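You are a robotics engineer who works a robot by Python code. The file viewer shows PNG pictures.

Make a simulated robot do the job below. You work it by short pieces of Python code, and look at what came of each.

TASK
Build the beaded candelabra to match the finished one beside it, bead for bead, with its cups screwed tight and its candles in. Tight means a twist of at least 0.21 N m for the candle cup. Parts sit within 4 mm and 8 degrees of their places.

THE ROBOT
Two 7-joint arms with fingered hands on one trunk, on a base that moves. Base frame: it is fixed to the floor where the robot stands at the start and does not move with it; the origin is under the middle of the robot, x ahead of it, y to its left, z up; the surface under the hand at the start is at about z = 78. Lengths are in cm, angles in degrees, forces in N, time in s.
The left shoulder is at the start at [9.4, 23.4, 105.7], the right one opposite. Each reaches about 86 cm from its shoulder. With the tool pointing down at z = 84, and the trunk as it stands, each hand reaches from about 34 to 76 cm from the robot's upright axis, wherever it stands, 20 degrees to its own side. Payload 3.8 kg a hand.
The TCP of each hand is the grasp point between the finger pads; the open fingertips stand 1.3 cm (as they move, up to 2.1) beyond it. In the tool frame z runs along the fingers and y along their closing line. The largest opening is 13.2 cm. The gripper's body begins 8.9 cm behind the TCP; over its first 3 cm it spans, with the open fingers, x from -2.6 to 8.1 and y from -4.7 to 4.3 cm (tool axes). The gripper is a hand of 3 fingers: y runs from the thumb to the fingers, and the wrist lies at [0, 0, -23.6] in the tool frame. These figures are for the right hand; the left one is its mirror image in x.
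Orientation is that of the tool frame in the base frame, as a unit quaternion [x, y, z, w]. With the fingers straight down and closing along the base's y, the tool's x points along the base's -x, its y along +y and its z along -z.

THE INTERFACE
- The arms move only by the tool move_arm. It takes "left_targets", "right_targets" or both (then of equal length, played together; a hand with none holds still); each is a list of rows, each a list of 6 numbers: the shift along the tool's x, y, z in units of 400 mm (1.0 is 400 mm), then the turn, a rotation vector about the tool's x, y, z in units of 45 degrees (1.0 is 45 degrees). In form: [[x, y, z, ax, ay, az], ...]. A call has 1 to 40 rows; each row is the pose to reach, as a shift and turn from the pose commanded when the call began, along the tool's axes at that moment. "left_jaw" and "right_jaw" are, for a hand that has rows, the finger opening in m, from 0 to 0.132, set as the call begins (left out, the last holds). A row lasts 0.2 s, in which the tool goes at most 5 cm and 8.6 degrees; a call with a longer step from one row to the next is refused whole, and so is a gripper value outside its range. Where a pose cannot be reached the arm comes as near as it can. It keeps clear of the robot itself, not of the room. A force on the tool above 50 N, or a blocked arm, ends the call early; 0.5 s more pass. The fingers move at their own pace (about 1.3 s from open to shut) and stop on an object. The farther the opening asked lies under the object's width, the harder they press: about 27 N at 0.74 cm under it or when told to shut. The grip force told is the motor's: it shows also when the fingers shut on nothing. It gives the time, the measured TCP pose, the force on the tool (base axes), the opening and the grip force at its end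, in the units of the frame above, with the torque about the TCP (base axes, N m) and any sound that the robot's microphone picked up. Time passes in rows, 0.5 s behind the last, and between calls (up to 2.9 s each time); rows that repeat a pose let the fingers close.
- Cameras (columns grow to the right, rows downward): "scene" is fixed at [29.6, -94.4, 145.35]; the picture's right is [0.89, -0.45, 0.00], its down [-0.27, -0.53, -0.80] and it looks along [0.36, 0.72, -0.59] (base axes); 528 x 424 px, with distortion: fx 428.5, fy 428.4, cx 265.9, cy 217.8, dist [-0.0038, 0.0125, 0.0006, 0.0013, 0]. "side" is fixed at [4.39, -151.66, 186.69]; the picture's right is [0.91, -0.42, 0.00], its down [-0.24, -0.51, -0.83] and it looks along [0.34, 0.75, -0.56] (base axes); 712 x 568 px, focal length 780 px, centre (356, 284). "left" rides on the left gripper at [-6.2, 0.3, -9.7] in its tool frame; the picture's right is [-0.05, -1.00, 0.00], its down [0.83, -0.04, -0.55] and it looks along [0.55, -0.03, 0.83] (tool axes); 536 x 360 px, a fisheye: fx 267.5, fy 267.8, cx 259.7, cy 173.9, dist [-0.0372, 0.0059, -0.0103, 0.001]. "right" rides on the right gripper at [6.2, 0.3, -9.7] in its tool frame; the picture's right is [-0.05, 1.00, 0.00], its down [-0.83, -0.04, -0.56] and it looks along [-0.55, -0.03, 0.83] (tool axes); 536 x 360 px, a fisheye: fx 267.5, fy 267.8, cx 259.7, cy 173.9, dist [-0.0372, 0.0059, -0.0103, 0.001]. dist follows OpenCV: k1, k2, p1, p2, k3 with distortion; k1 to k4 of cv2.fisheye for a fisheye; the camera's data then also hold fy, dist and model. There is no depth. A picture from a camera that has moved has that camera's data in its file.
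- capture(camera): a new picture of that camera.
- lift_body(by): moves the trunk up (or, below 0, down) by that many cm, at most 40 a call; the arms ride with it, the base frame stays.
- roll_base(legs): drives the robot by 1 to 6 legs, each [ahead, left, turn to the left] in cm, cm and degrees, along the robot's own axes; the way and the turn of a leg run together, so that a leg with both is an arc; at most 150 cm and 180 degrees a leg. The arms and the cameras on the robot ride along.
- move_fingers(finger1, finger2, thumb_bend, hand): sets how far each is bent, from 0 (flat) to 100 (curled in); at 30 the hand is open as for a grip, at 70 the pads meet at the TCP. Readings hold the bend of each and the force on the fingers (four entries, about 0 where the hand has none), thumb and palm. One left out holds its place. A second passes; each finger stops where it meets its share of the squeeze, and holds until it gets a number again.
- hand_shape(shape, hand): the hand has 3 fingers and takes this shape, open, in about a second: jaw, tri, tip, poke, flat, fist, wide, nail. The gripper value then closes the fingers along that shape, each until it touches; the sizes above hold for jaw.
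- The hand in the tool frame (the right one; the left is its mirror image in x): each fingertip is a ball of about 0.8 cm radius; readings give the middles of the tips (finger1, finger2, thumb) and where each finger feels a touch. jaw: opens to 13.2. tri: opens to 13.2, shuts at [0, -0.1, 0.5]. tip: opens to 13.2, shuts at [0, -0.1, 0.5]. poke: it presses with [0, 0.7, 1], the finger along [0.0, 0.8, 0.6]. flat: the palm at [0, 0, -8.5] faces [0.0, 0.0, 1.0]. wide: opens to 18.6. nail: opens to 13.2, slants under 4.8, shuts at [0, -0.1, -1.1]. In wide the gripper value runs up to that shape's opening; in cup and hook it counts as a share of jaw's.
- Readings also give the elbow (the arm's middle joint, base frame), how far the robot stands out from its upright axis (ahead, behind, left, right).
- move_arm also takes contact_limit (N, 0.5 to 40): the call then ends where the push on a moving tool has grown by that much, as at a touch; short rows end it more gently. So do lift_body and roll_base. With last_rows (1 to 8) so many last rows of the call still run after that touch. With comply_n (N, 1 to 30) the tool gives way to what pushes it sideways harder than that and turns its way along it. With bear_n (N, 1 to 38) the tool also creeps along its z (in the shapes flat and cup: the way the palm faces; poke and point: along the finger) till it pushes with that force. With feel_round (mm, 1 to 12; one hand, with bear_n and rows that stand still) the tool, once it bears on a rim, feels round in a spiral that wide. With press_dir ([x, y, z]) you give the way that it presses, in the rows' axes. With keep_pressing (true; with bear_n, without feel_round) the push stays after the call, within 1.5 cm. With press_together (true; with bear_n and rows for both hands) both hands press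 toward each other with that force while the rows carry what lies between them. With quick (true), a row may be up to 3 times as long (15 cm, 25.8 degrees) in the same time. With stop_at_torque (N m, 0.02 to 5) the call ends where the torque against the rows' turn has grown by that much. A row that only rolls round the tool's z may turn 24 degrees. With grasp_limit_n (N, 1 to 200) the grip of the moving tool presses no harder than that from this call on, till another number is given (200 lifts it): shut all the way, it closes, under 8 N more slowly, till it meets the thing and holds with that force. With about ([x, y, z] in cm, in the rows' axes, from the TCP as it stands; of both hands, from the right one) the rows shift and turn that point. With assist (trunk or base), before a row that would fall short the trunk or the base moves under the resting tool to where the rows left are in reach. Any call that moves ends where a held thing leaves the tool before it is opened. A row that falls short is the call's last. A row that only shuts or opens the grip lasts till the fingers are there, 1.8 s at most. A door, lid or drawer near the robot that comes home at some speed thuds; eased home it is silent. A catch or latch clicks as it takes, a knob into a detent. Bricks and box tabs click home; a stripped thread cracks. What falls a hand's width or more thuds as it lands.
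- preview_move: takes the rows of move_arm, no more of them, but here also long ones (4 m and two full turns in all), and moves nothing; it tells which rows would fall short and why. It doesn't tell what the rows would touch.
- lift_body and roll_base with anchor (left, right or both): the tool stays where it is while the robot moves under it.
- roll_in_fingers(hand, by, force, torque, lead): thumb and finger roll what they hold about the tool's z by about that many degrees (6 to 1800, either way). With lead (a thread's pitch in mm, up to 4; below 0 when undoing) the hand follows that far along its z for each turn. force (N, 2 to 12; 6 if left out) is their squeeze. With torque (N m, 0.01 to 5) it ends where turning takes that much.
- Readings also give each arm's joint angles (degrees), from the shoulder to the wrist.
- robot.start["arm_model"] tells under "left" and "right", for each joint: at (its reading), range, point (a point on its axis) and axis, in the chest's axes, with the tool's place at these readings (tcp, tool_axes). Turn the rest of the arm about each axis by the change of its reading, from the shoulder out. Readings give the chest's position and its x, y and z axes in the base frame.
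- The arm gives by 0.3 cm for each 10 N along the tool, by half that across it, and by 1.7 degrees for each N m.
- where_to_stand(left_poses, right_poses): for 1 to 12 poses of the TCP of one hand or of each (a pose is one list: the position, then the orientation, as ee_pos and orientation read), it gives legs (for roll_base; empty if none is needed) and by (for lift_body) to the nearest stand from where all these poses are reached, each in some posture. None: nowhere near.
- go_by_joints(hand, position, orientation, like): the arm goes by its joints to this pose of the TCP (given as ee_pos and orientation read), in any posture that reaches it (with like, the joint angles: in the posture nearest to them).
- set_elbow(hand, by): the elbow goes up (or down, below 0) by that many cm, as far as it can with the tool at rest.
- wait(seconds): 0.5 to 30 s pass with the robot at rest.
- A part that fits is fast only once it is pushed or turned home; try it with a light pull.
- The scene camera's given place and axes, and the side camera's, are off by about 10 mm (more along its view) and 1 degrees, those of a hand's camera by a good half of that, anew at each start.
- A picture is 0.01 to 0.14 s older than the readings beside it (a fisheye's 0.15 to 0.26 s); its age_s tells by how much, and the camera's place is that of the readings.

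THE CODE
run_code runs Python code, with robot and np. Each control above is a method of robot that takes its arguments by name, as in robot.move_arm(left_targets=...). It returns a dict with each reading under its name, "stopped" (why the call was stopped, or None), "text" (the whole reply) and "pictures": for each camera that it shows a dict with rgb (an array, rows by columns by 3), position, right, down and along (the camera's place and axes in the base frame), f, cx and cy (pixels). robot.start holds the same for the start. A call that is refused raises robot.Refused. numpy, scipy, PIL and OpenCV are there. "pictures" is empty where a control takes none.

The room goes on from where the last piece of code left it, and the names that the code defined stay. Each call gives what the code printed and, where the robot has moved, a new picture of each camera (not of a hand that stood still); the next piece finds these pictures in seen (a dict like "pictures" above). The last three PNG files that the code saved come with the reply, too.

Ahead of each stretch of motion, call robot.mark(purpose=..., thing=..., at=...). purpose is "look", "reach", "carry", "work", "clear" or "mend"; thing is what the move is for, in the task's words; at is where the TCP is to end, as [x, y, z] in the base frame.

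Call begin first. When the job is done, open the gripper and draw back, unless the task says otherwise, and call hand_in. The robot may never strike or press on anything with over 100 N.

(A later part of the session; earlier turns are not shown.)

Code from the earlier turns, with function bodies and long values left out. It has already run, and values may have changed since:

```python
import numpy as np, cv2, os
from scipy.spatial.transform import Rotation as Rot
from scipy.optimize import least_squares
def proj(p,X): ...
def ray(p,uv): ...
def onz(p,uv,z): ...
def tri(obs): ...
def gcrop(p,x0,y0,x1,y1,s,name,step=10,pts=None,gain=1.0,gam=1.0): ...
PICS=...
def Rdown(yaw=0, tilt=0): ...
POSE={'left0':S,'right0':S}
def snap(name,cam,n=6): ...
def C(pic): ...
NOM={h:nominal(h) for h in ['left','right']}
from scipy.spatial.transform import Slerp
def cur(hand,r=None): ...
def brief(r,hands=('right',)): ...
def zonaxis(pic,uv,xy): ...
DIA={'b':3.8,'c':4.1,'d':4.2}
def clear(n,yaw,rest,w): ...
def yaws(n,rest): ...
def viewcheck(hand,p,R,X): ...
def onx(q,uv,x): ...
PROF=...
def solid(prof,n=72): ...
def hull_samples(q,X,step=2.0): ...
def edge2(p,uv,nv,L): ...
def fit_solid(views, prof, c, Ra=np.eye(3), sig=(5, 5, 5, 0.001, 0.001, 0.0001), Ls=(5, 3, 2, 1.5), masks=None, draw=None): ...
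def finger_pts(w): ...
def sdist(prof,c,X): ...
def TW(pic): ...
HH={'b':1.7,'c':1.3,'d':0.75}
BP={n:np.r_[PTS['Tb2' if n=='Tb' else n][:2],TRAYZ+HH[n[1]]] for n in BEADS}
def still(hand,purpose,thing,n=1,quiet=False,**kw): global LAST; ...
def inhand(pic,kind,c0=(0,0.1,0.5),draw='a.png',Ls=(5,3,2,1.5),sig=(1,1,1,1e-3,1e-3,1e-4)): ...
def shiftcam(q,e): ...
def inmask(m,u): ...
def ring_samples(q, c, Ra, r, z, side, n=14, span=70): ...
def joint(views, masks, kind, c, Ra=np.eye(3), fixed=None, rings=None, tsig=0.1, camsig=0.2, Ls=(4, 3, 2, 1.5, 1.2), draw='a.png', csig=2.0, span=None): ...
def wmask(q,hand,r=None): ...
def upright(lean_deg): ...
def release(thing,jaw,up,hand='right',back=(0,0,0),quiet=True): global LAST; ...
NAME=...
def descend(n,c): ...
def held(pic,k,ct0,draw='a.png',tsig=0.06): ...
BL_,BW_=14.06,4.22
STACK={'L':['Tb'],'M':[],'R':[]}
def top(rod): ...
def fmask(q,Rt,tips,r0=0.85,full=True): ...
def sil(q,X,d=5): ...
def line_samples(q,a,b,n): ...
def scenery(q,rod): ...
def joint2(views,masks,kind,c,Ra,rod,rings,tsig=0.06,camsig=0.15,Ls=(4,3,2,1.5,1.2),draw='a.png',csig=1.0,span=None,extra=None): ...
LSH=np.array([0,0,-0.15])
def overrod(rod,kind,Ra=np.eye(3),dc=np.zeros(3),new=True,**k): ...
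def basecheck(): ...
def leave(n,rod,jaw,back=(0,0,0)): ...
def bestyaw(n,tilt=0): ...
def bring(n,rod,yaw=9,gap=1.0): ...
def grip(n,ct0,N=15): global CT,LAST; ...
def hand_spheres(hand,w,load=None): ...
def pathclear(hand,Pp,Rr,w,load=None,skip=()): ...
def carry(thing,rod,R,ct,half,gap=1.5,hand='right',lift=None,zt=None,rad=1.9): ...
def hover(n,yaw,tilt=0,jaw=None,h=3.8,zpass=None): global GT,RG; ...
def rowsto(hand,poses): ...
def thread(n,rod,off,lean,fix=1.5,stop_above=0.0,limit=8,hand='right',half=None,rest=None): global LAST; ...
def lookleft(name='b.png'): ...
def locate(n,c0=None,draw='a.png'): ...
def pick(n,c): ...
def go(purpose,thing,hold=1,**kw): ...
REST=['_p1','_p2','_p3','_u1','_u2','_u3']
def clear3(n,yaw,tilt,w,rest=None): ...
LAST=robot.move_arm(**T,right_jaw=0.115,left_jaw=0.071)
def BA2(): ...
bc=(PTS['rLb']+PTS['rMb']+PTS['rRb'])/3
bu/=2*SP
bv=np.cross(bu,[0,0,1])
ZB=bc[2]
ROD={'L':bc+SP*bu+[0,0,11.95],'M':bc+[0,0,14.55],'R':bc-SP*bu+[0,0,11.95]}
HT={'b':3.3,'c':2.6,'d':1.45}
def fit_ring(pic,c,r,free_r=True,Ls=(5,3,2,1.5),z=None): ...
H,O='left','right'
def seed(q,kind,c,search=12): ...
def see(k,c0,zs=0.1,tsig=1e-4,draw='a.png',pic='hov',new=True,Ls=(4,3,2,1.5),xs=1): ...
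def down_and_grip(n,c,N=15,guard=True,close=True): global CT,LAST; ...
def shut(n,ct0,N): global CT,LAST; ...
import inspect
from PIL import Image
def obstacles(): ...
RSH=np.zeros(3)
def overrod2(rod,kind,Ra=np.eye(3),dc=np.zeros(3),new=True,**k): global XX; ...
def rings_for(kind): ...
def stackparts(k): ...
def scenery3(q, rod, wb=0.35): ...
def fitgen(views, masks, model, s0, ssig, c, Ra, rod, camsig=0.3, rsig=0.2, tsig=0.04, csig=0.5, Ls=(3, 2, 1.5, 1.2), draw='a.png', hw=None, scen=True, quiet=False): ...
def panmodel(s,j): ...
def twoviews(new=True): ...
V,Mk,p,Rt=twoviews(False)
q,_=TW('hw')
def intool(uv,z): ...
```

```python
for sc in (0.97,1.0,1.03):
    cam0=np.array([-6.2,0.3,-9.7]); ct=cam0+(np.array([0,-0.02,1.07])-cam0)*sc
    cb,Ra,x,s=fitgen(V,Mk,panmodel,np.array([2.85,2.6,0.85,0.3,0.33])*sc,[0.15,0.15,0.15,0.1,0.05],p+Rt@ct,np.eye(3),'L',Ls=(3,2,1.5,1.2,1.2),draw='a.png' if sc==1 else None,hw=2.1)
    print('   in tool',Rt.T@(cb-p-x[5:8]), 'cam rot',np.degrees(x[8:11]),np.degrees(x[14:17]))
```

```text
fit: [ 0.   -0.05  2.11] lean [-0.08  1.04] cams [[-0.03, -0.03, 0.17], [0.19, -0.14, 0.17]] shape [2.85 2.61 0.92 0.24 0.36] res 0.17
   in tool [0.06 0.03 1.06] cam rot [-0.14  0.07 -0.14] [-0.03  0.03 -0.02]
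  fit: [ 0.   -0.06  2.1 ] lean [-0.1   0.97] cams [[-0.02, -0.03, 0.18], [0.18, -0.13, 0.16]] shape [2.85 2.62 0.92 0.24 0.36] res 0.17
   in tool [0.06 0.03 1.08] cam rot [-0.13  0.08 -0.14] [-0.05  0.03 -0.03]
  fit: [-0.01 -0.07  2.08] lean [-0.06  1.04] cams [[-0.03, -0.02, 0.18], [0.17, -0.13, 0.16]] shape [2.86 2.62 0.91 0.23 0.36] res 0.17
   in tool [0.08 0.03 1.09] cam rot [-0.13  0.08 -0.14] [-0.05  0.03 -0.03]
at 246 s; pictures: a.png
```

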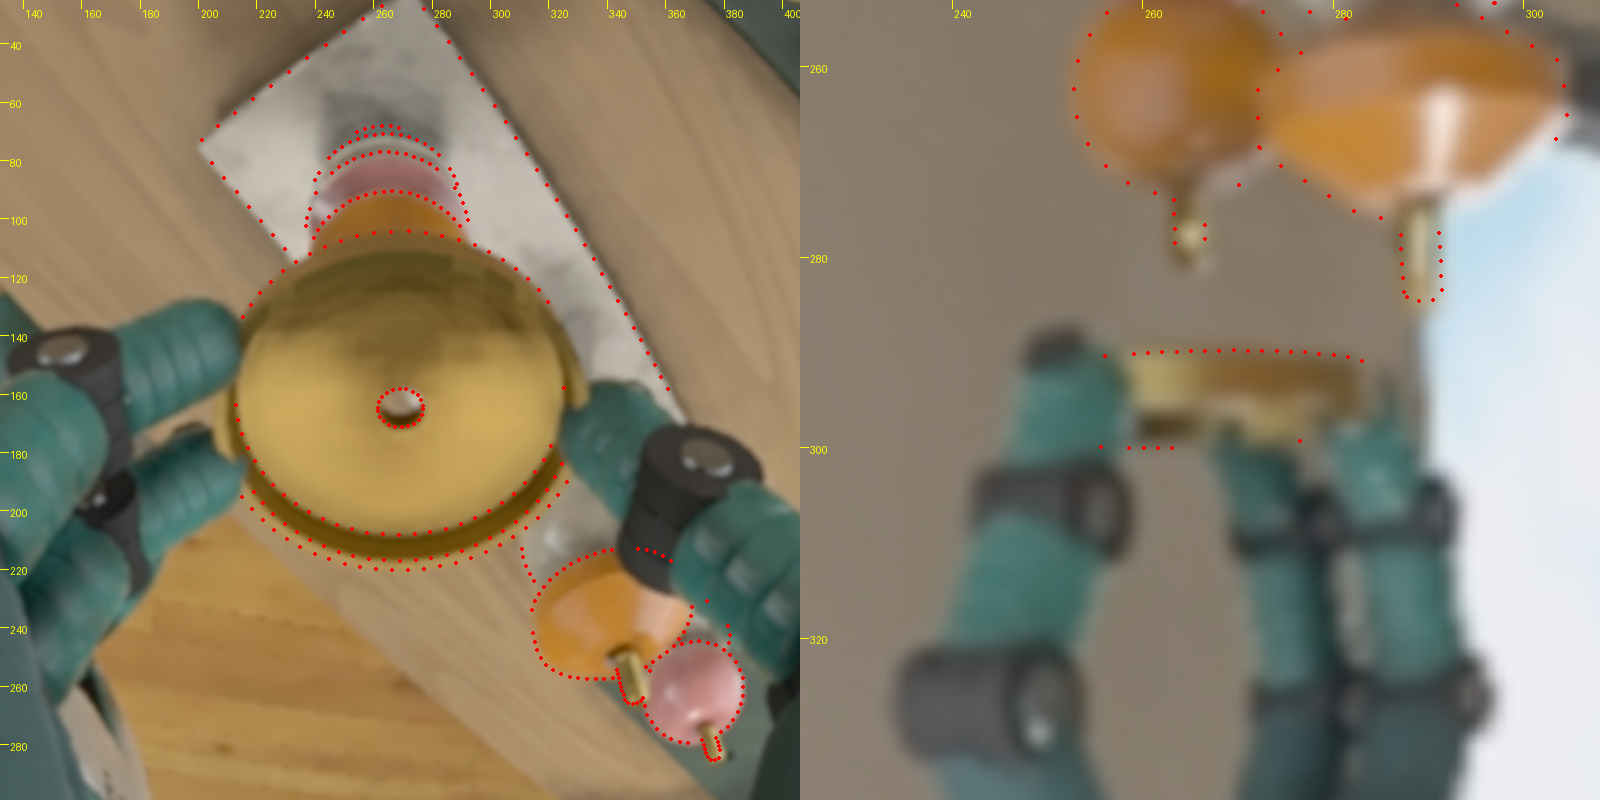

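```python
PS=np.array([2.85,2.62,0.92,0.24,0.36]); HH['p']=0.46; HT['p']=0.25; DIA['p']=5.7; PROF['p']=np.array([(2.85,-0.46),(2.85,0.46)]); RSH=np.array([0.18,-0.13,0.16])
def thread2(n,rod,off,Ra,cb_t,depth,limit=6,fix=1.5,extra=0.1,slow=0.2):
    # off: middle of the part's underside from the rod tip; cb_t: that point in the tool frame; depth: how far it goes below the tip
    global LAST
    p,R=cur(H); lean=np.degrees(Ra[:2,2]); R2=upright(lean)@R if np.linalg.norm(lean)>fix else R
    gap=off[2]; base=p+R@cb_t-R2@cb_t-np.r_[off[:2],0]; dz=gap+depth+extra; z1=max(0,gap-0.55)
    n1=max(1,int(np.ceil(max(np.linalg.norm(off[:2])/0.3,np.degrees(Rot.from_matrix(R2@R.T).magnitude())/2,z1/0.45))))
    sl=Slerp([0,1],Rot.from_matrix([R,R2])); poses=[(p+(base-p)*min(1,(i+1.5)/n1)-[0,0,z1*(i+1)/n1],sl(min(1,(i+1.5)/n1)).as_matrix()) for i in range(n1)]; z=z1
    while z<dz-1e-6:
        z=min(dz,z+(slow if z<gap+0.35 else 0.35)); poses.append((base-[0,0,z],R2))
    robot.mark(purpose='carry',thing=NAME[n],at=[round(float(v),2) for v in poses[-1][0]])
    LAST=robot.move_arm(**{H+'_targets':rowsto(H,poses)},contact_limit=limit); brief(LAST,[H])
    left=cur(H)[0][2]-poses[-1][0][2]; print('  still to go %.2f'%left,'xy err',(cur(H)[0]-base)[:2],LAST[H+'_fingertips'],LAST[H+'_finger forces'])
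    return left
thread2('_p1','L',np.array([0,-0.06,2.1]),np.eye(3),np.array([0.06,0.03,1.08]),1.3)
snap('ho','right'); Image.fromarray(PICS['ho'][1]['rgb']).crop((200,230,360,350)).resize((1120,840),Image.LANCZOS).save('b.png')
```

```text
t 249.0 stopped: stopped in row 12 (left hand): the force on the tool changed by as much as was asked; the commanded pose now lies on the row's line, as far along as the tool got
left [50.8, 1.34, 93.22] yaw 60.0 z [-0.002, -0.001, -1.0] F [-0.2, -0.3, -0.1] T [-0.01, 0.0, 0.04] w 4.9 g 14.4 q [106.3, 66.3, -61.2, 129.6, -78.2, 95.1, 58.9]
["left joints allow a turn about the tool's z of: [230.0, -110.0]", "stopped in row 12 (left hand): the force on the tool changed by as much as was asked; the commanded pose now lies on the row's line, as far along as the tool got"]
  still to go 0.57 xy err [-0.03  0.05] [[-1.21, 3.27, 0.55], [1.19, 3.34, 0.47], [-0.01, -3.28, 0.43]] [7.3, 8.0, 0.1, 0.1, 15.1, 0.0]
at 249 s; pictures: scene, left, side, b.png
```

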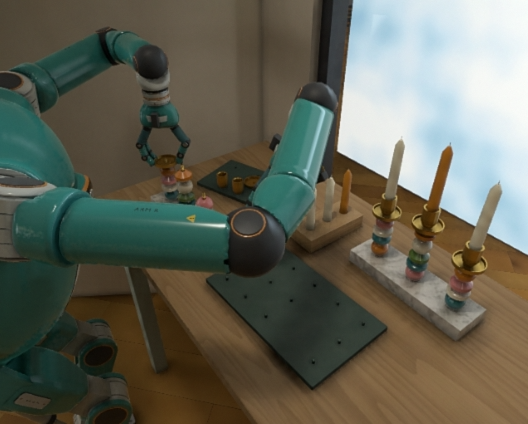

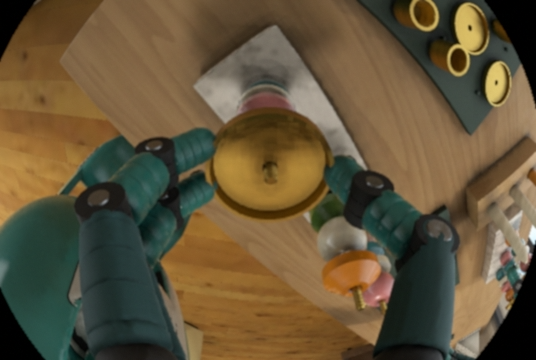

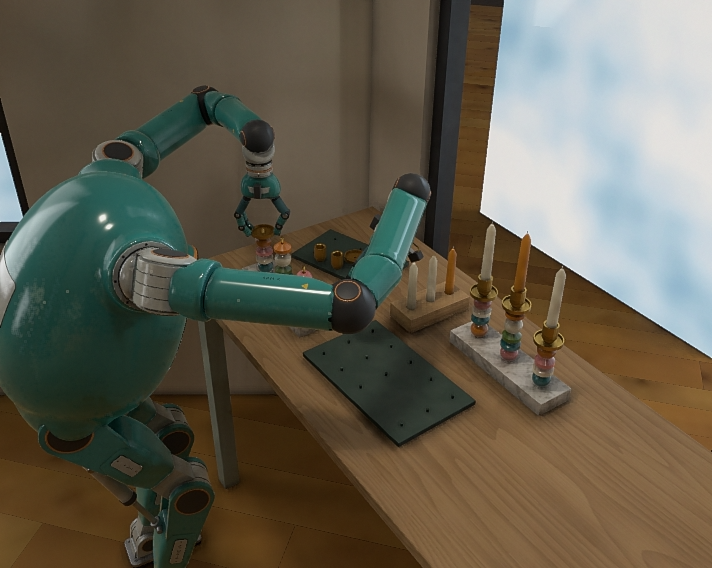

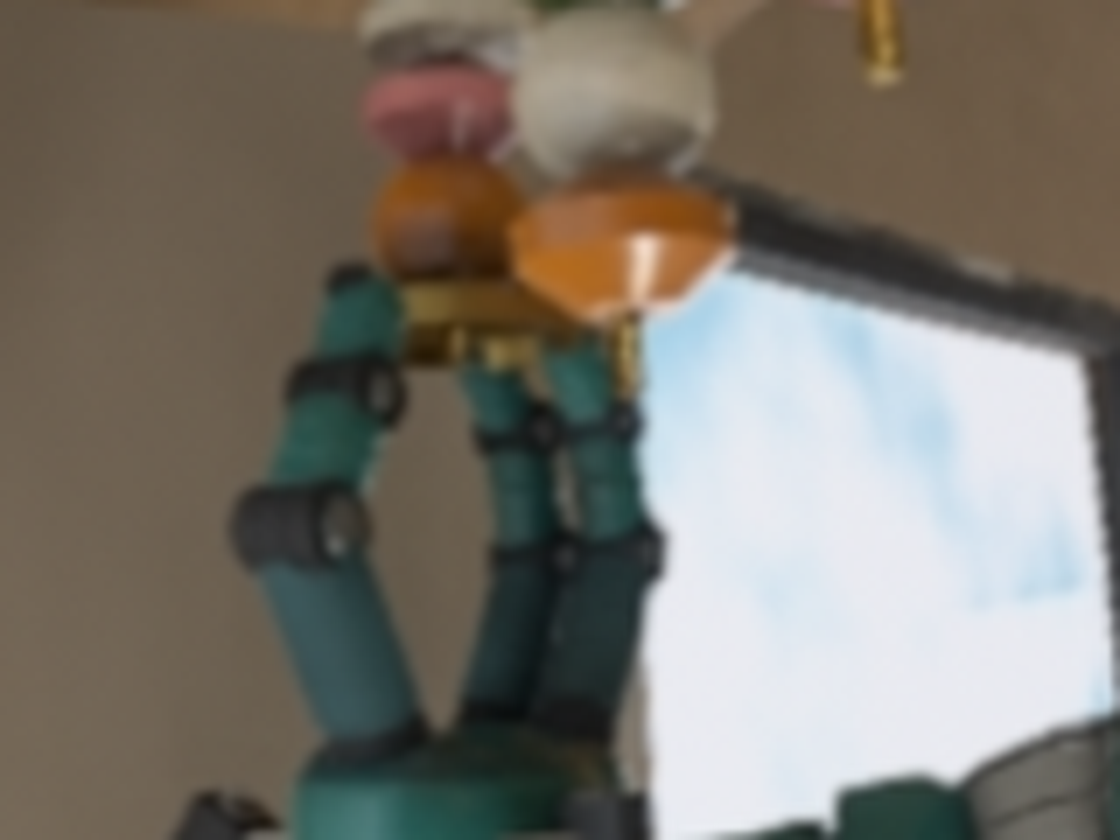

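```python
V,Mk,p,Rt=twoviews(True)
def panmodel2(s,j):
    a,b,c_=panmodel(s,j); return a,[r for r in b if r[0]>1 or r[2]>0],c_
cb,Ra,x,s=fitgen(V,Mk,panmodel2,PS,[1e-4]*5,p+Rt@[0.06,0.03,1.06],np.eye(3),'L',Ls=(3,2,1.5,1.2),draw='a.png',hw=2.1)
print('in tool',Rt.T@(cb-p-x[5:8]))
for pic in ('hov','pre','post'):
    q,Rt=TW(pic); pp=cur('left',POSE[pic])[0]; m=fmask(q,Rt,POSE[pic]['left_fingertips']); q['position']=q['position']+pp
    for z0 in (79.3,79.7):
        c0=seed(dict(q,position=q['position']-pp),'p',np.r_[72.8,7.35,z0+0.24]-pp,10)+pp-[0,0,0.24]
        print(pic,pp,end=' '); cb,Ra,x,s=fitgen([q],[m],panmodel,PS,[1e-4]*5,c0,np.eye(3),None,camsig=1e-4,Ls=(4,3,2,1.5,1.2),draw='b.png' if pic=='pre' else None,scen=False,hw=1.3)
```

```text
fit: [ 0.05  0.05 -1.06] lean [0.12 0.08] cams [[0.07, 0.04, -0.17], [0.09, 0.02, -0.04]] shape [2.85 2.62 0.92 0.24 0.36] res 0.17
in tool [0.13 0.01 0.95]
hov [72.71  7.66 85.72]   fit: [72.7   7.3  79.68] lean [-0.51 -2.06] cams [[-0.0, -0.0, -0.0]] shape [2.85 2.62 0.92 0.24 0.36] res 0.22
hov [72.71  7.66 85.72]   fit: [72.7   7.3  79.69] lean [-0.54 -2.21] cams [[0.0, 0.0, 0.0]] shape [2.85 2.62 0.92 0.24 0.36] res 0.23
pre [72.83  7.31 80.8 ]   fit: [72.8   7.45 79.75] lean [-0.01 -0.45] cams [[-0.0, -0.0, -0.0]] shape [2.85 2.62 0.92 0.24 0.36] res 0.14
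pre [72.83  7.31 80.8 ]   fit: [72.8   7.45 79.76] lean [-0.15 -0.45] cams [[-0.0, -0.0, -0.0]] shape [2.85 2.62 0.92 0.24 0.36] res 0.12
post [72.82  7.32 80.82]   fit: [72.77  7.29 79.7 ] lean [-0.28 -0.42] cams [[-0.0, -0.0, -0.0]] shape [2.85 2.62 0.92 0.24 0.36] res 0.12
post [72.82  7.32 80.82]   fit: [72.8   7.34 79.74] lean [ 0.17 -0.16] cams [[-0.0, -0.0, -0.0]] shape [2.85 2.62 0.92 0.24 0.36] res 0.12
at 249 s; pictures: a.png, b.png
```

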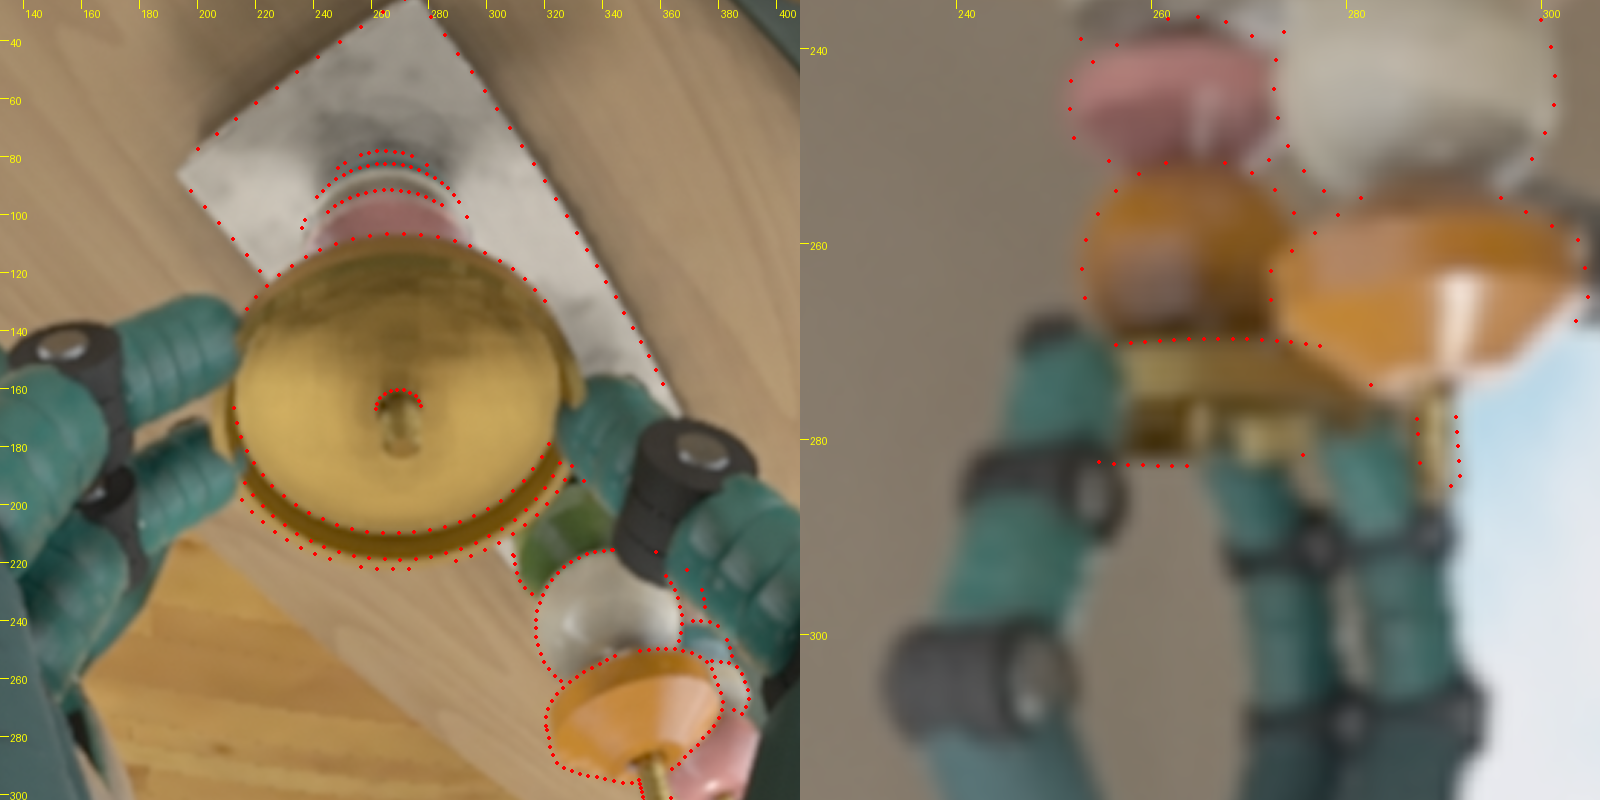

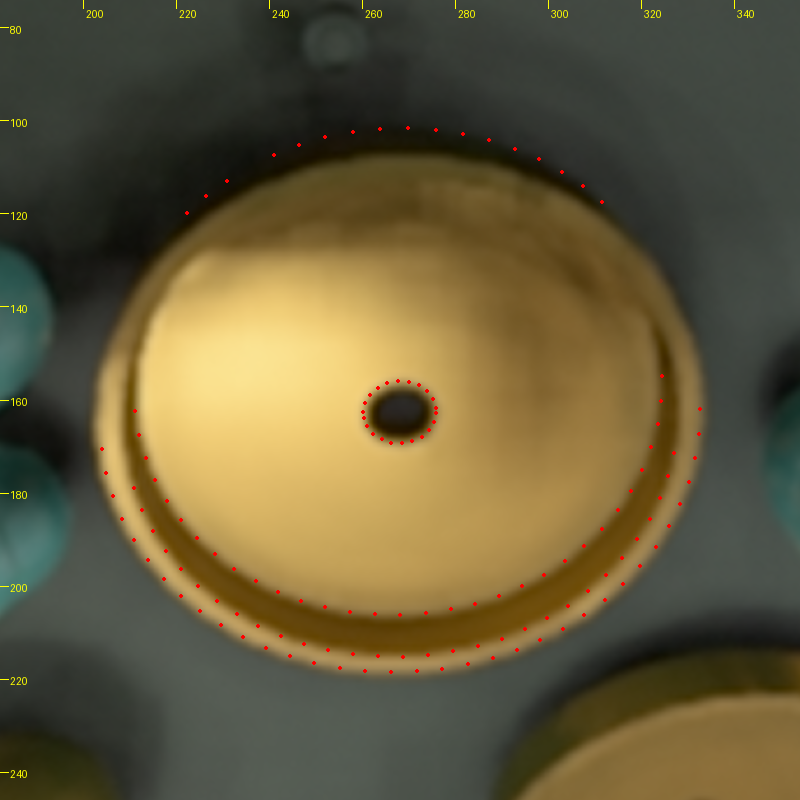

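```python
STACK['L'].append('_p1')
for n in ('_p2','_p3'): BP[n][2]=79.72+0.46
release('drip pan',0.068,3.6,hand='left')
p,R0=cur('left'); RG=Rdown(120); tgt=np.r_[BP['_u1'][:2],87.2]-RG@[0,0.2,0]
d=tgt-p; d[2]=0; u=d/np.linalg.norm(d)
go('reach','candle cup',left=[(p+u*9+[0,0,0.3],None,5.0),(tgt+[0,0,3]-u*0.5,RG,3.0),(tgt,RG)],left_jaw=0.058,need=0.7)
snap('hov','left'); Image.fromarray(PICS['hov'][1]['rgb']).crop((170,50,370,230)).resize((1200,1080),Image.LANCZOS).save('a.png')
```

```text
t 251.1 stopped: None
left [50.79, 1.44, 96.66] yaw 60.0 z [-0.003, -0.002, -1.0] F [0.2, 1.0, 0.8] T [-0.04, 0.01, 0.0] w 6.73 g 0.1 q [109.8, 66.9, -58.5, 127.8, -73.1, 98.2, 58.4]
["left joints allow a turn about the tool's z of: [230.0, -120.0]"]
  room left {'rodL': (2.4, 3), 'panL': (2.1, 5)}
t 254.0 stopped: None
left [66.31, 3.5, 87.38] yaw 120.2 z [0.0, 0.004, -1.0] F [-0.3, -0.4, -0.3] T [-0.03, -0.01, 0.0] w 5.79 g 0.1 q [104.6, 59.5, -70.2, 97.3, -87.9, 90.5, 91.8]
["left joints allow a turn about the tool's z of: [260.0, -80.0]"]
  left rows 12 err [ 0.   -0.04  0.18]
at 254 s; pictures: scene, left, side, a.png
```

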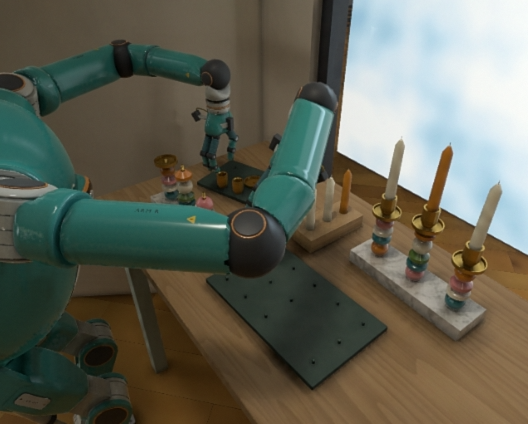

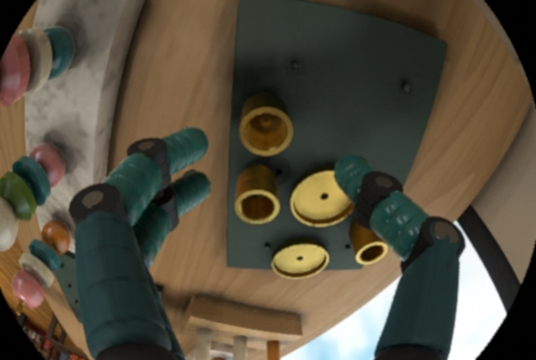

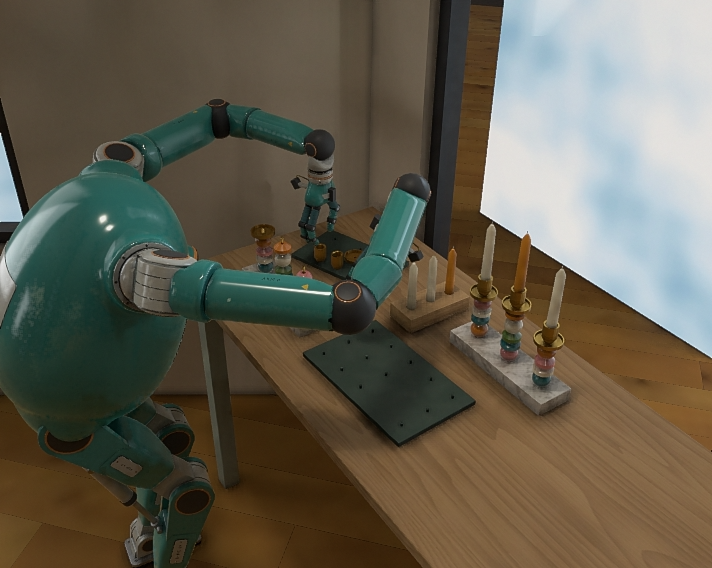

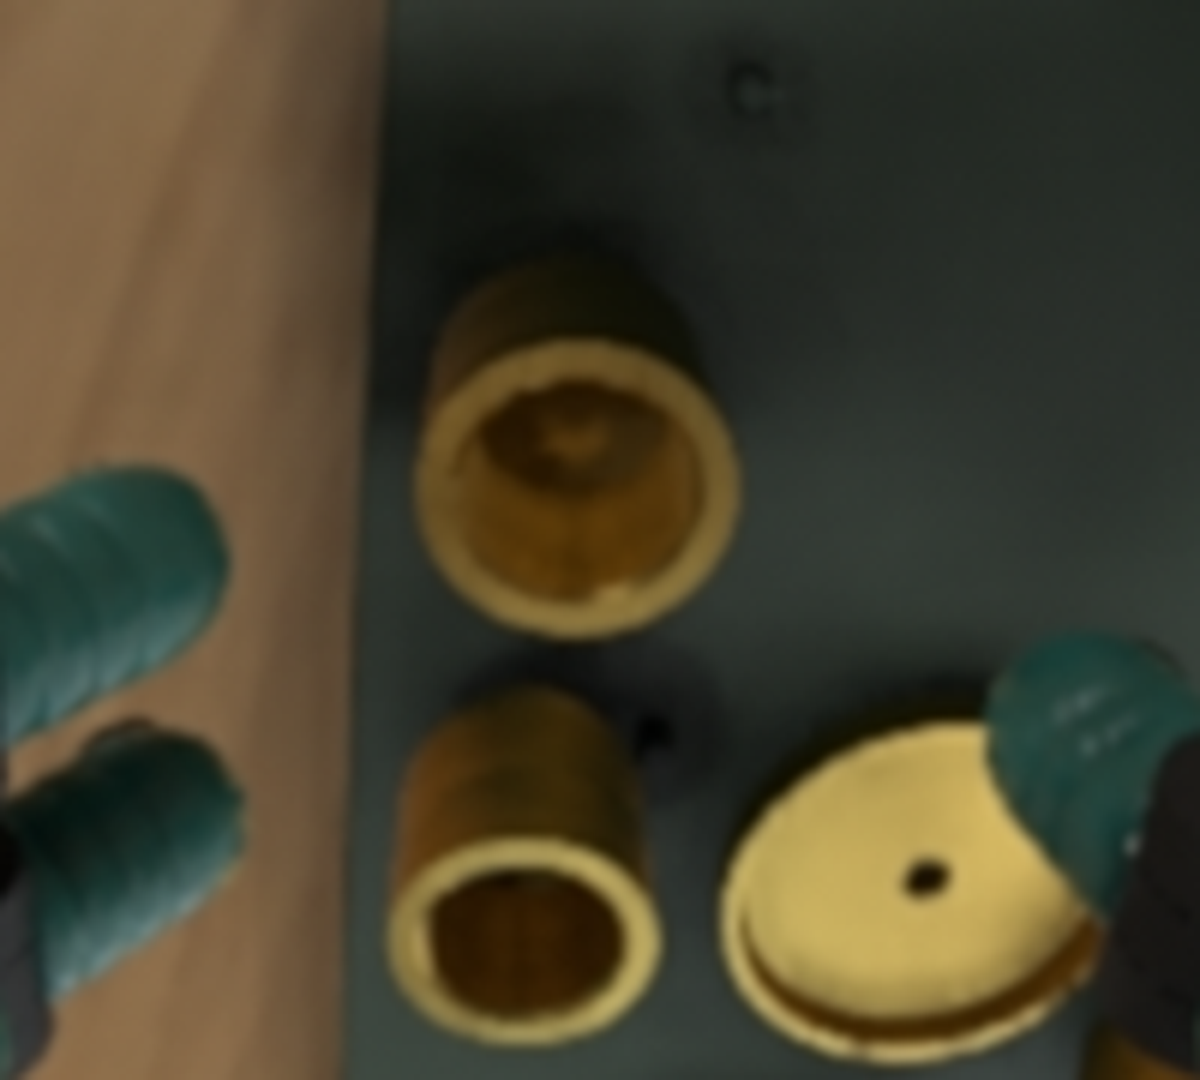

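```python
def absview(pic,hand='left'):
    q,Rt=TW(pic); m=fmask(q,Rt,POSE[pic][hand+'_fingertips']); q['position']=q['position']+cur(hand,POSE[pic])[0]; return q,m
def cuptop(s,j):
    Ro,Ri=s   # origin: middle of the top rim
    return np.array([(Ro,-2.5),(Ro,0)]),[(Ro,0,1,88,1),(Ro,0,-1,88,1),(Ri,0,1,88,1),(Ri,0,-1,88,1)],None
q,m=absview('hov'); q2,m2=absview('post'); q3,m3=absview('hw')
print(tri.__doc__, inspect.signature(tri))
for z in (83.2,83.6,84.0):
    X=onz(q,np.array([266.3,131.3]),z)[0]; print(z,X,proj(q2,X),proj(q3,X), np.linalg.norm(onz(q,np.array([239.3,131.5]),z)[0]-onz(q,np.array([293.3,131.5]),z)[0])/2)
ims=[np.array(gcrop(qq,u-45,v-45,u+45,v+45,6,None,gam=0.7)) for qq in (q,q2,q3) for u,v in [proj(qq,onz(q,np.array([266.3,131.3]),83.6)[0])[0].round()]]
Image.fromarray(np.hstack(ims)).save('a.png')
```

```text
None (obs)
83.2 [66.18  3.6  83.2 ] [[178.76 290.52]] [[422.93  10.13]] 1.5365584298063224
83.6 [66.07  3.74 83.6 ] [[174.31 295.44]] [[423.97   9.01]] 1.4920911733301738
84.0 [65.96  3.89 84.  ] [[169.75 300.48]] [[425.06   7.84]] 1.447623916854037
at 254 s; pictures: a.png
```

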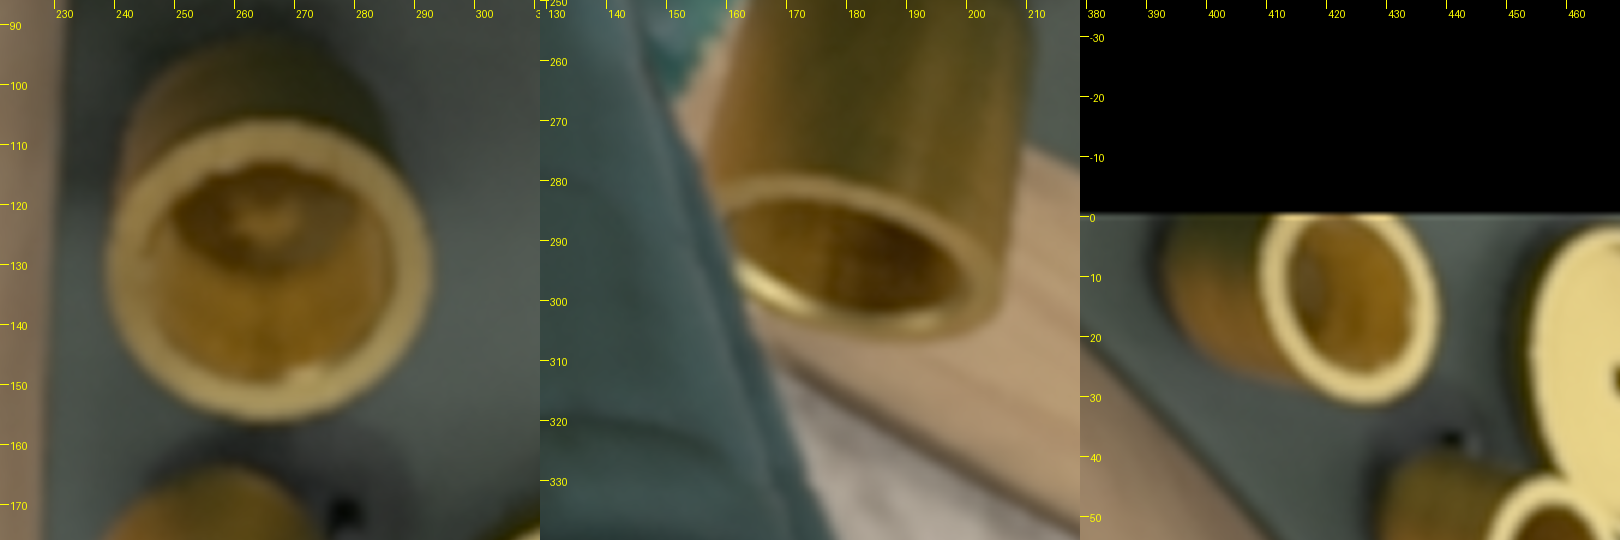

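```python
c1,Ra,x,s=fitgen([q,q2,q3],[m,m2,m3],cuptop,[1.5,1.13],[0.15,0.15],[66.14,3.64,83.33],np.eye(3),None,camsig=[1e-4,0.15,0.15],tsig=1e-4,Ls=(3,2,2,1.5,1.2),draw='a.png',scen=False,hw=1.7)
c2,Ra,x,s2=fitgen([q,q2,q3],[m,m2,m3],cuptop,s,[0.1,0.1],onz(q,np.array([257.5,207.]),c1[2])[0],np.eye(3),None,camsig=[1e-4,0.15,0.15],tsig=1e-4,Ls=(3,2,2,1.5,1.2),draw='b.png',scen=False,hw=2.3)
```

```text
fit: [66.11  3.64 83.46] lean [ 0. -0.] cams [[0.0, -0.0, -0.0], [-0.05, 0.15, 0.06], [-0.02, -0.07, 0.02]] shape [1.51 1.17] res 0.19
  fit: [68.67 -1.28 83.41] lean [0. 0.] cams [[0.0, 0.0, -0.0], [-0.03, 0.02, -0.02], [0.02, -0.06, 0.03]] shape [1.52 1.15] res 0.16
at 254 s; pictures: none, as the robot has not moved
```

```python
US=np.array([1.51,1.16]); DIA['u']=3.02
def seetop(c0,pic,draw='c.png',zs=0.15,tsig=1e-4,Ls=(4,3,2,1.5,1.2),new=True,xs=0.6):
    if new: snap(pic,H)
    q,Rt=TW(pic); m=fmask(q,Rt,POSE[pic][H+'_fingertips'])
    c,Ra,x,s=fitgen([q],[m],cuptop,US,[1e-4,1e-4],c0,np.eye(3),None,camsig=1e-4,tsig=tsig,csig=np.array([xs,xs,zs]),Ls=Ls,draw=draw,scen=False,hw=2.0)
    return c,Rt,Ra
UT=np.array([0,0.2,-0.8])   # wanted place of the cup's top in the tool frame
p,R=cur('left'); d=(c1-p)-RG@UT
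go('reach','candle cup',left=[(p+[d[0],d[1],-1.2],None,1.0),(p+d,RG)],vmax=1.6,acc=1,dec=2)
c,Rt,_=seetop(RG@UT,'pre'); ct0=Rt.T@c; print('before closing',ct0)
if np.all(np.abs(ct0-UT)<[0.3,0.4,0.4]):
    still('left','reach','candle cup',n=2,left_jaw=0.0,grasp_limit_n=25)
    if LAST['left_finger forces'][4]<10: LAST=robot.wait(seconds=0.5); print('waited',LAST['left_finger forces'],LAST['left_fingertips'])
    c,Rt,Ra=seetop(Rt@ct0,'post',tsig=0.05,draw='b.png'); CT=Rt.T@c; print('held',CT,LAST['left_touch'])
```

```text
t 255.4 stopped: None
left [66.38, 3.64, 82.63] yaw 120.1 z [0.004, -0.0, -1.0] F [-0.2, -0.7, 0.3] T [0.04, 0.03, -0.01] w 5.79 g 0.1 q [100.0, 58.6, -71.9, 97.3, -92.1, 85.9, 91.6]
["left joints allow a turn about the tool's z of: [260.0, -80.0]"]
  left rows 5 err [ 0.1  -0.1  -0.03]
  fit: [-0.26 -0.16  0.73] lean [0. 0.] cams [[0.0, 0.0, 0.0]] shape [1.51 1.16] res 0.11
before closing [ 0.01  0.31 -0.73]
t 257.7 stopped: None
left [66.37, 3.68, 82.6] yaw 120.3 z [0.007, 0.0, -1.0] F [0.6, -0.4, -0.8] T [0.01, 0.01, 0.01] w 2.2 g 24.3 q [100.0, 58.6, -72.0, 97.4, -92.2, 85.8, 91.6]
["left joints allow a turn about the tool's z of: [260.0, -80.0]"]
  tips [[-1.19, 1.84, 0.52], [1.24, 1.89, 0.48], [-0.02, -1.97, 0.26]] ff [11.3, 11.9, 0.1, 0.0, 22.4, 0.0]
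  fit: [-0.05 -0.13  0.71] lean [3.14 0.41] cams [[-0.0, -0.0, 0.0]] shape [1.51 1.16] res 0.21
held [ 0.08  0.11 -0.71] [[-0.86, 1.34, 0.55], [0.98, 1.3, 0.53], [0.12, -1.32, 0.33]]
at 258 s; pictures: scene, left, side, c.png, b.png
```

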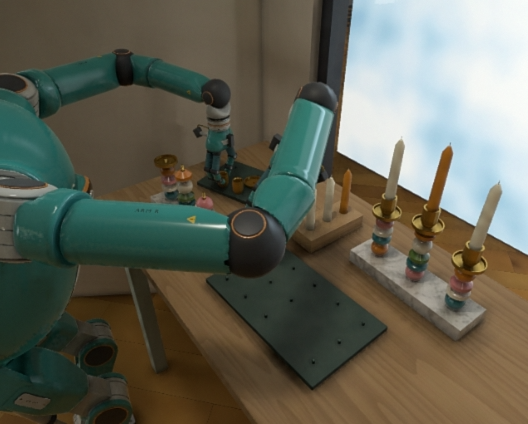

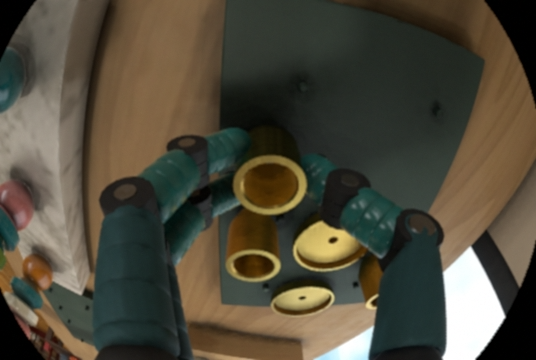

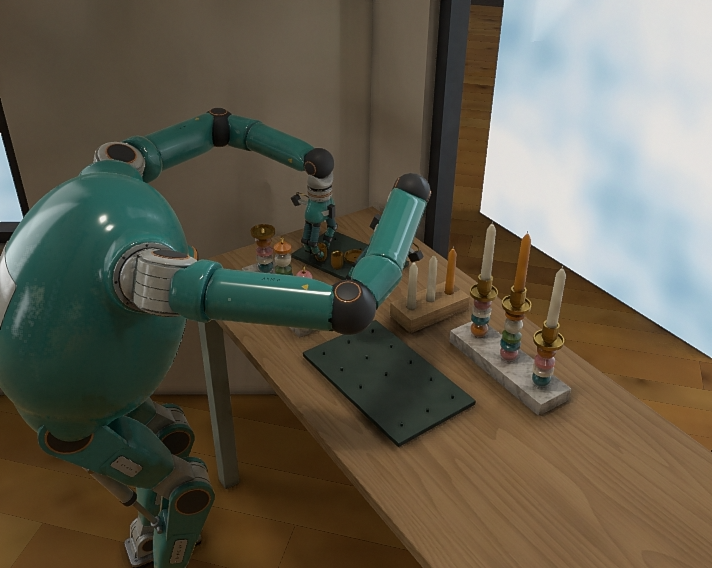

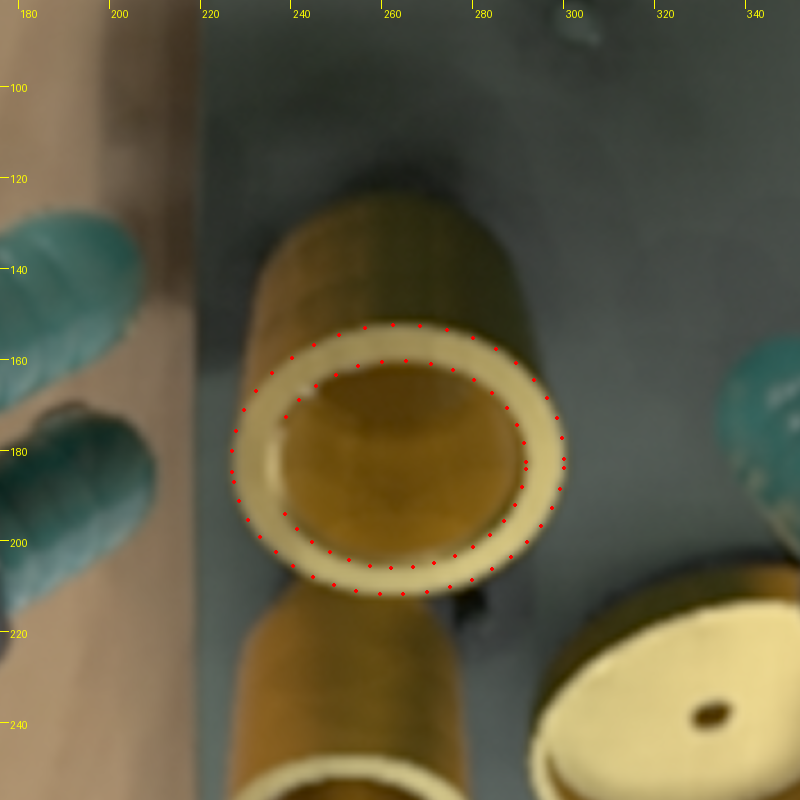

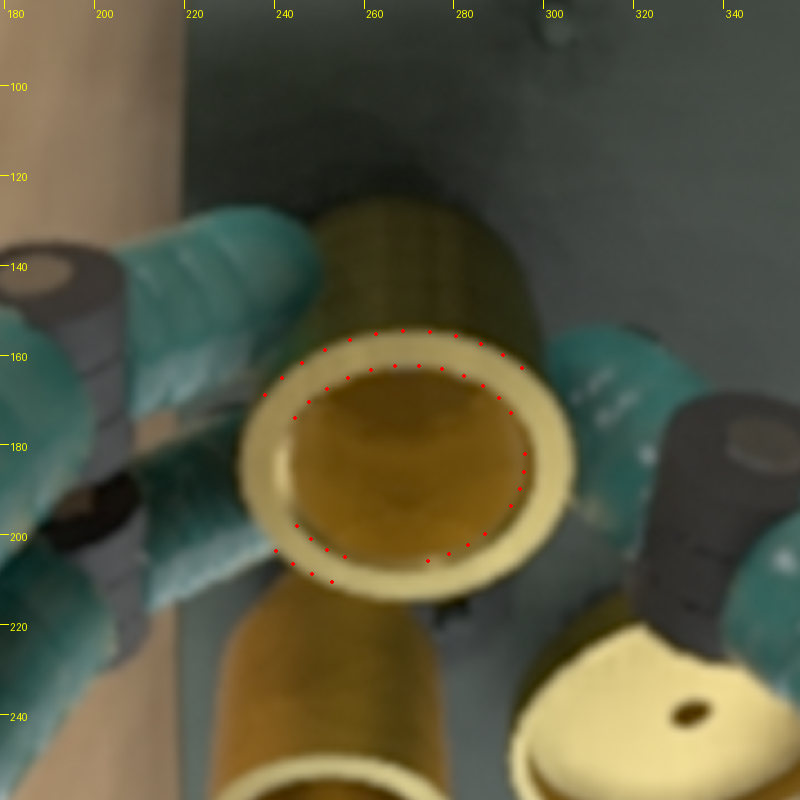

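```python
REST.remove('_u1')
p,R0=cur('left'); R=Rdown(160); UB=np.array([0.06,0.1,3.4])
tgt=ROD['L']+[0,0,1.1]-R@UB
load=[np.r_[UB[:2],z,1.55] for z in (0.6,2.0)]
d=tgt-p; d[2]=0; u=d/np.linalg.norm(d)
wps=[(p+[0,0,10],R0,5.0),(np.r_[(tgt-u*8)[:2],tgt[2]+1.6],None,5.0),(tgt+[0,0,1.4],R,2.0),(tgt,R)]
go('carry','candle cup',left=wps,load=load,need=0.6)
print(LAST['left_fingertips'],LAST['left_finger forces'])
V,Mk,p,Rt=twoviews(True)
gcrop(V[0],200,100,340,230,7,'a.png',gam=0.7); gcrop(V[1],230,250,310,335,11,'b.png',gam=0.7)
```

```text
room left {'stackL': (2.2, 10), 'panL': (1.1, 10), '_u2': (2.3, 0), 'rodL': (0.9, 10)}
t 260.4 stopped: None
left [50.8, 1.54, 97.57] yaw 159.5 z [0.001, -0.004, -1.0] F [0.0, -0.4, -0.5] T [0.01, -0.04, 0.01] w 2.2 g 25.2 q [115.3, 69.1, -63.4, 127.5, -70.6, 95.2, 156.5]
["left joints allow a turn about the tool's z of: [330.0, -20.0]"]
  left rows 11 err [ 0.08  0.2  -0.08]
[[-1.23, 1.77, 0.56], [1.2, 1.7, 0.57], [-0.02, -1.97, 0.26]] [11.5, 12.3, 0.0, 0.1, 22.6, 0.0]
at 260 s; pictures: scene, left, side, a.png, b.png
```

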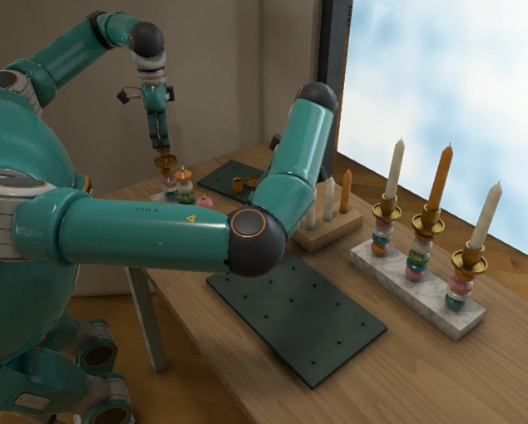

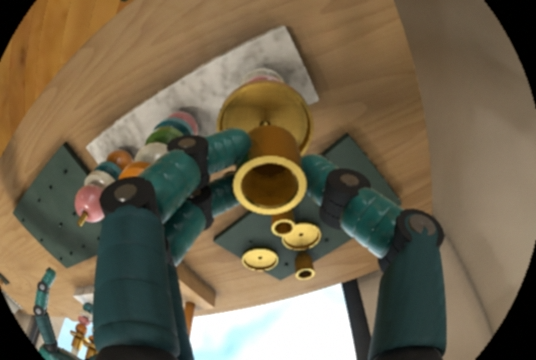

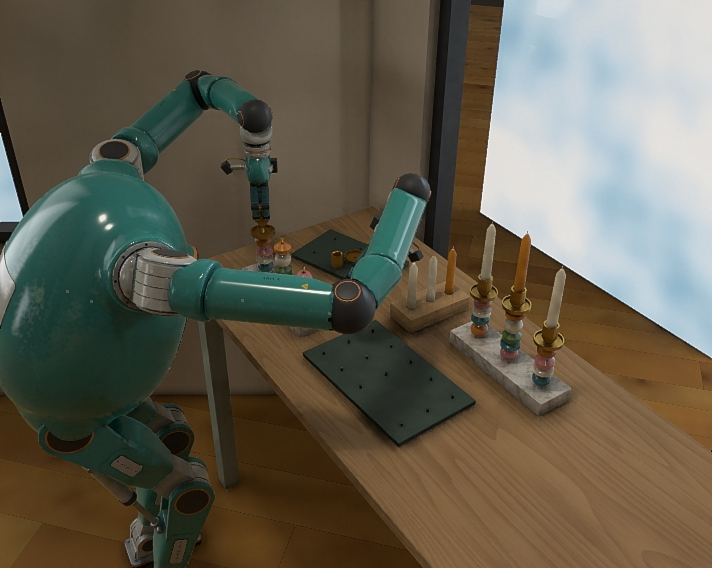

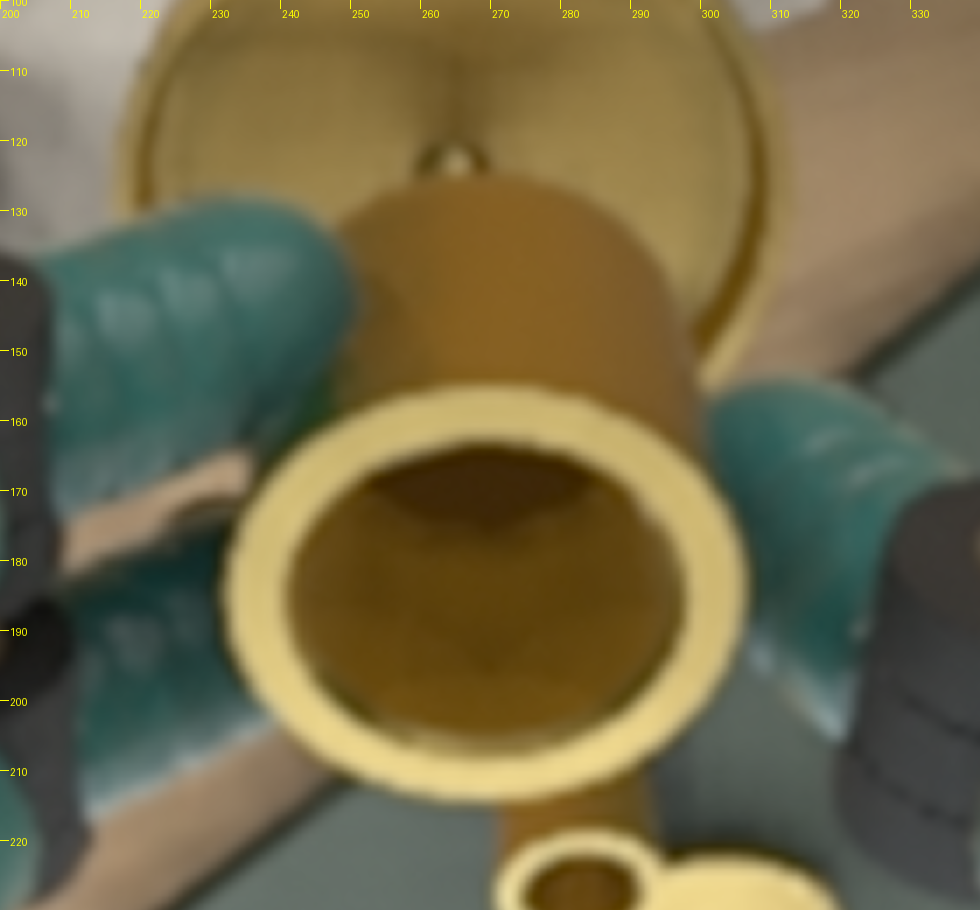

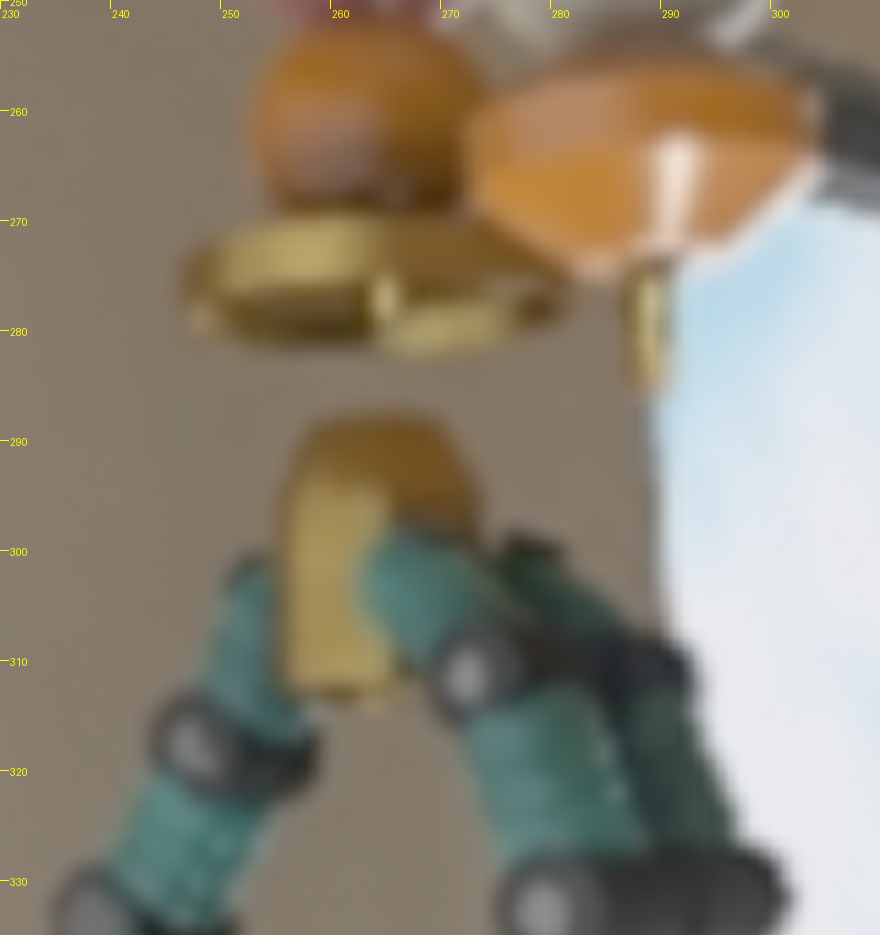

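```python
def cupmodel(s,j):
    Ro,Ri,h,h1,r0,zf=s   # origin: middle of the underside
    prof=np.array([(r0,0),(Ro,h1),(Ro,h)])
    if j==0: return prof,[(Ro,h,1,88,1),(Ro,h,-1,88,1),(Ri,h,1,88,1),(Ri,h,-1,88,0.7),(Ri-0.05,zf,-1,35,0.3)],(lambda B,u:1.0*(B[:,2]<h-0.3))
    return prof,[],1.0
def unmask_top(V,Mk,c,h):
    Mk=list(Mk); Mk[0]=Mk[0]&(1-sil(V[0],solid(np.array([(1.55,h)]))+c,5)); return Mk
CS=np.array([1.51,1.16,4.1,1.1,0.9,1.5])
c0=p+Rt@[0.07,0.1,3.35]
cb,Ra,x,s=fitgen(V,unmask_top(V,Mk,c0,4.1),cupmodel,CS,[0.02,0.03,0.2,0.3,0.2,0.5],c0,np.eye(3),'L',Ls=(4,3,2,1.5,1.2,1.2),draw='a.png',hw=1.8,camsig=0.2)
print('in tool',Rt.T@(cb-p-x[5:8]),'top',Rt.T@(cb+Ra[:,2]*s[2]-p-x[5:8]))
```

```text
fit: [0.12 0.24 1.37] lean [-0.26 -1.09] cams [[-0.0, -0.08, 0.15], [0.01, 0.08, -0.0]] shape [1.51 1.17 4.03 1.13 0.92 1.52] res 0.14
in tool [ 0.06 -0.03  3.2 ] top [ 0.08  0.06 -0.83]
at 260 s; pictures: a.png
```

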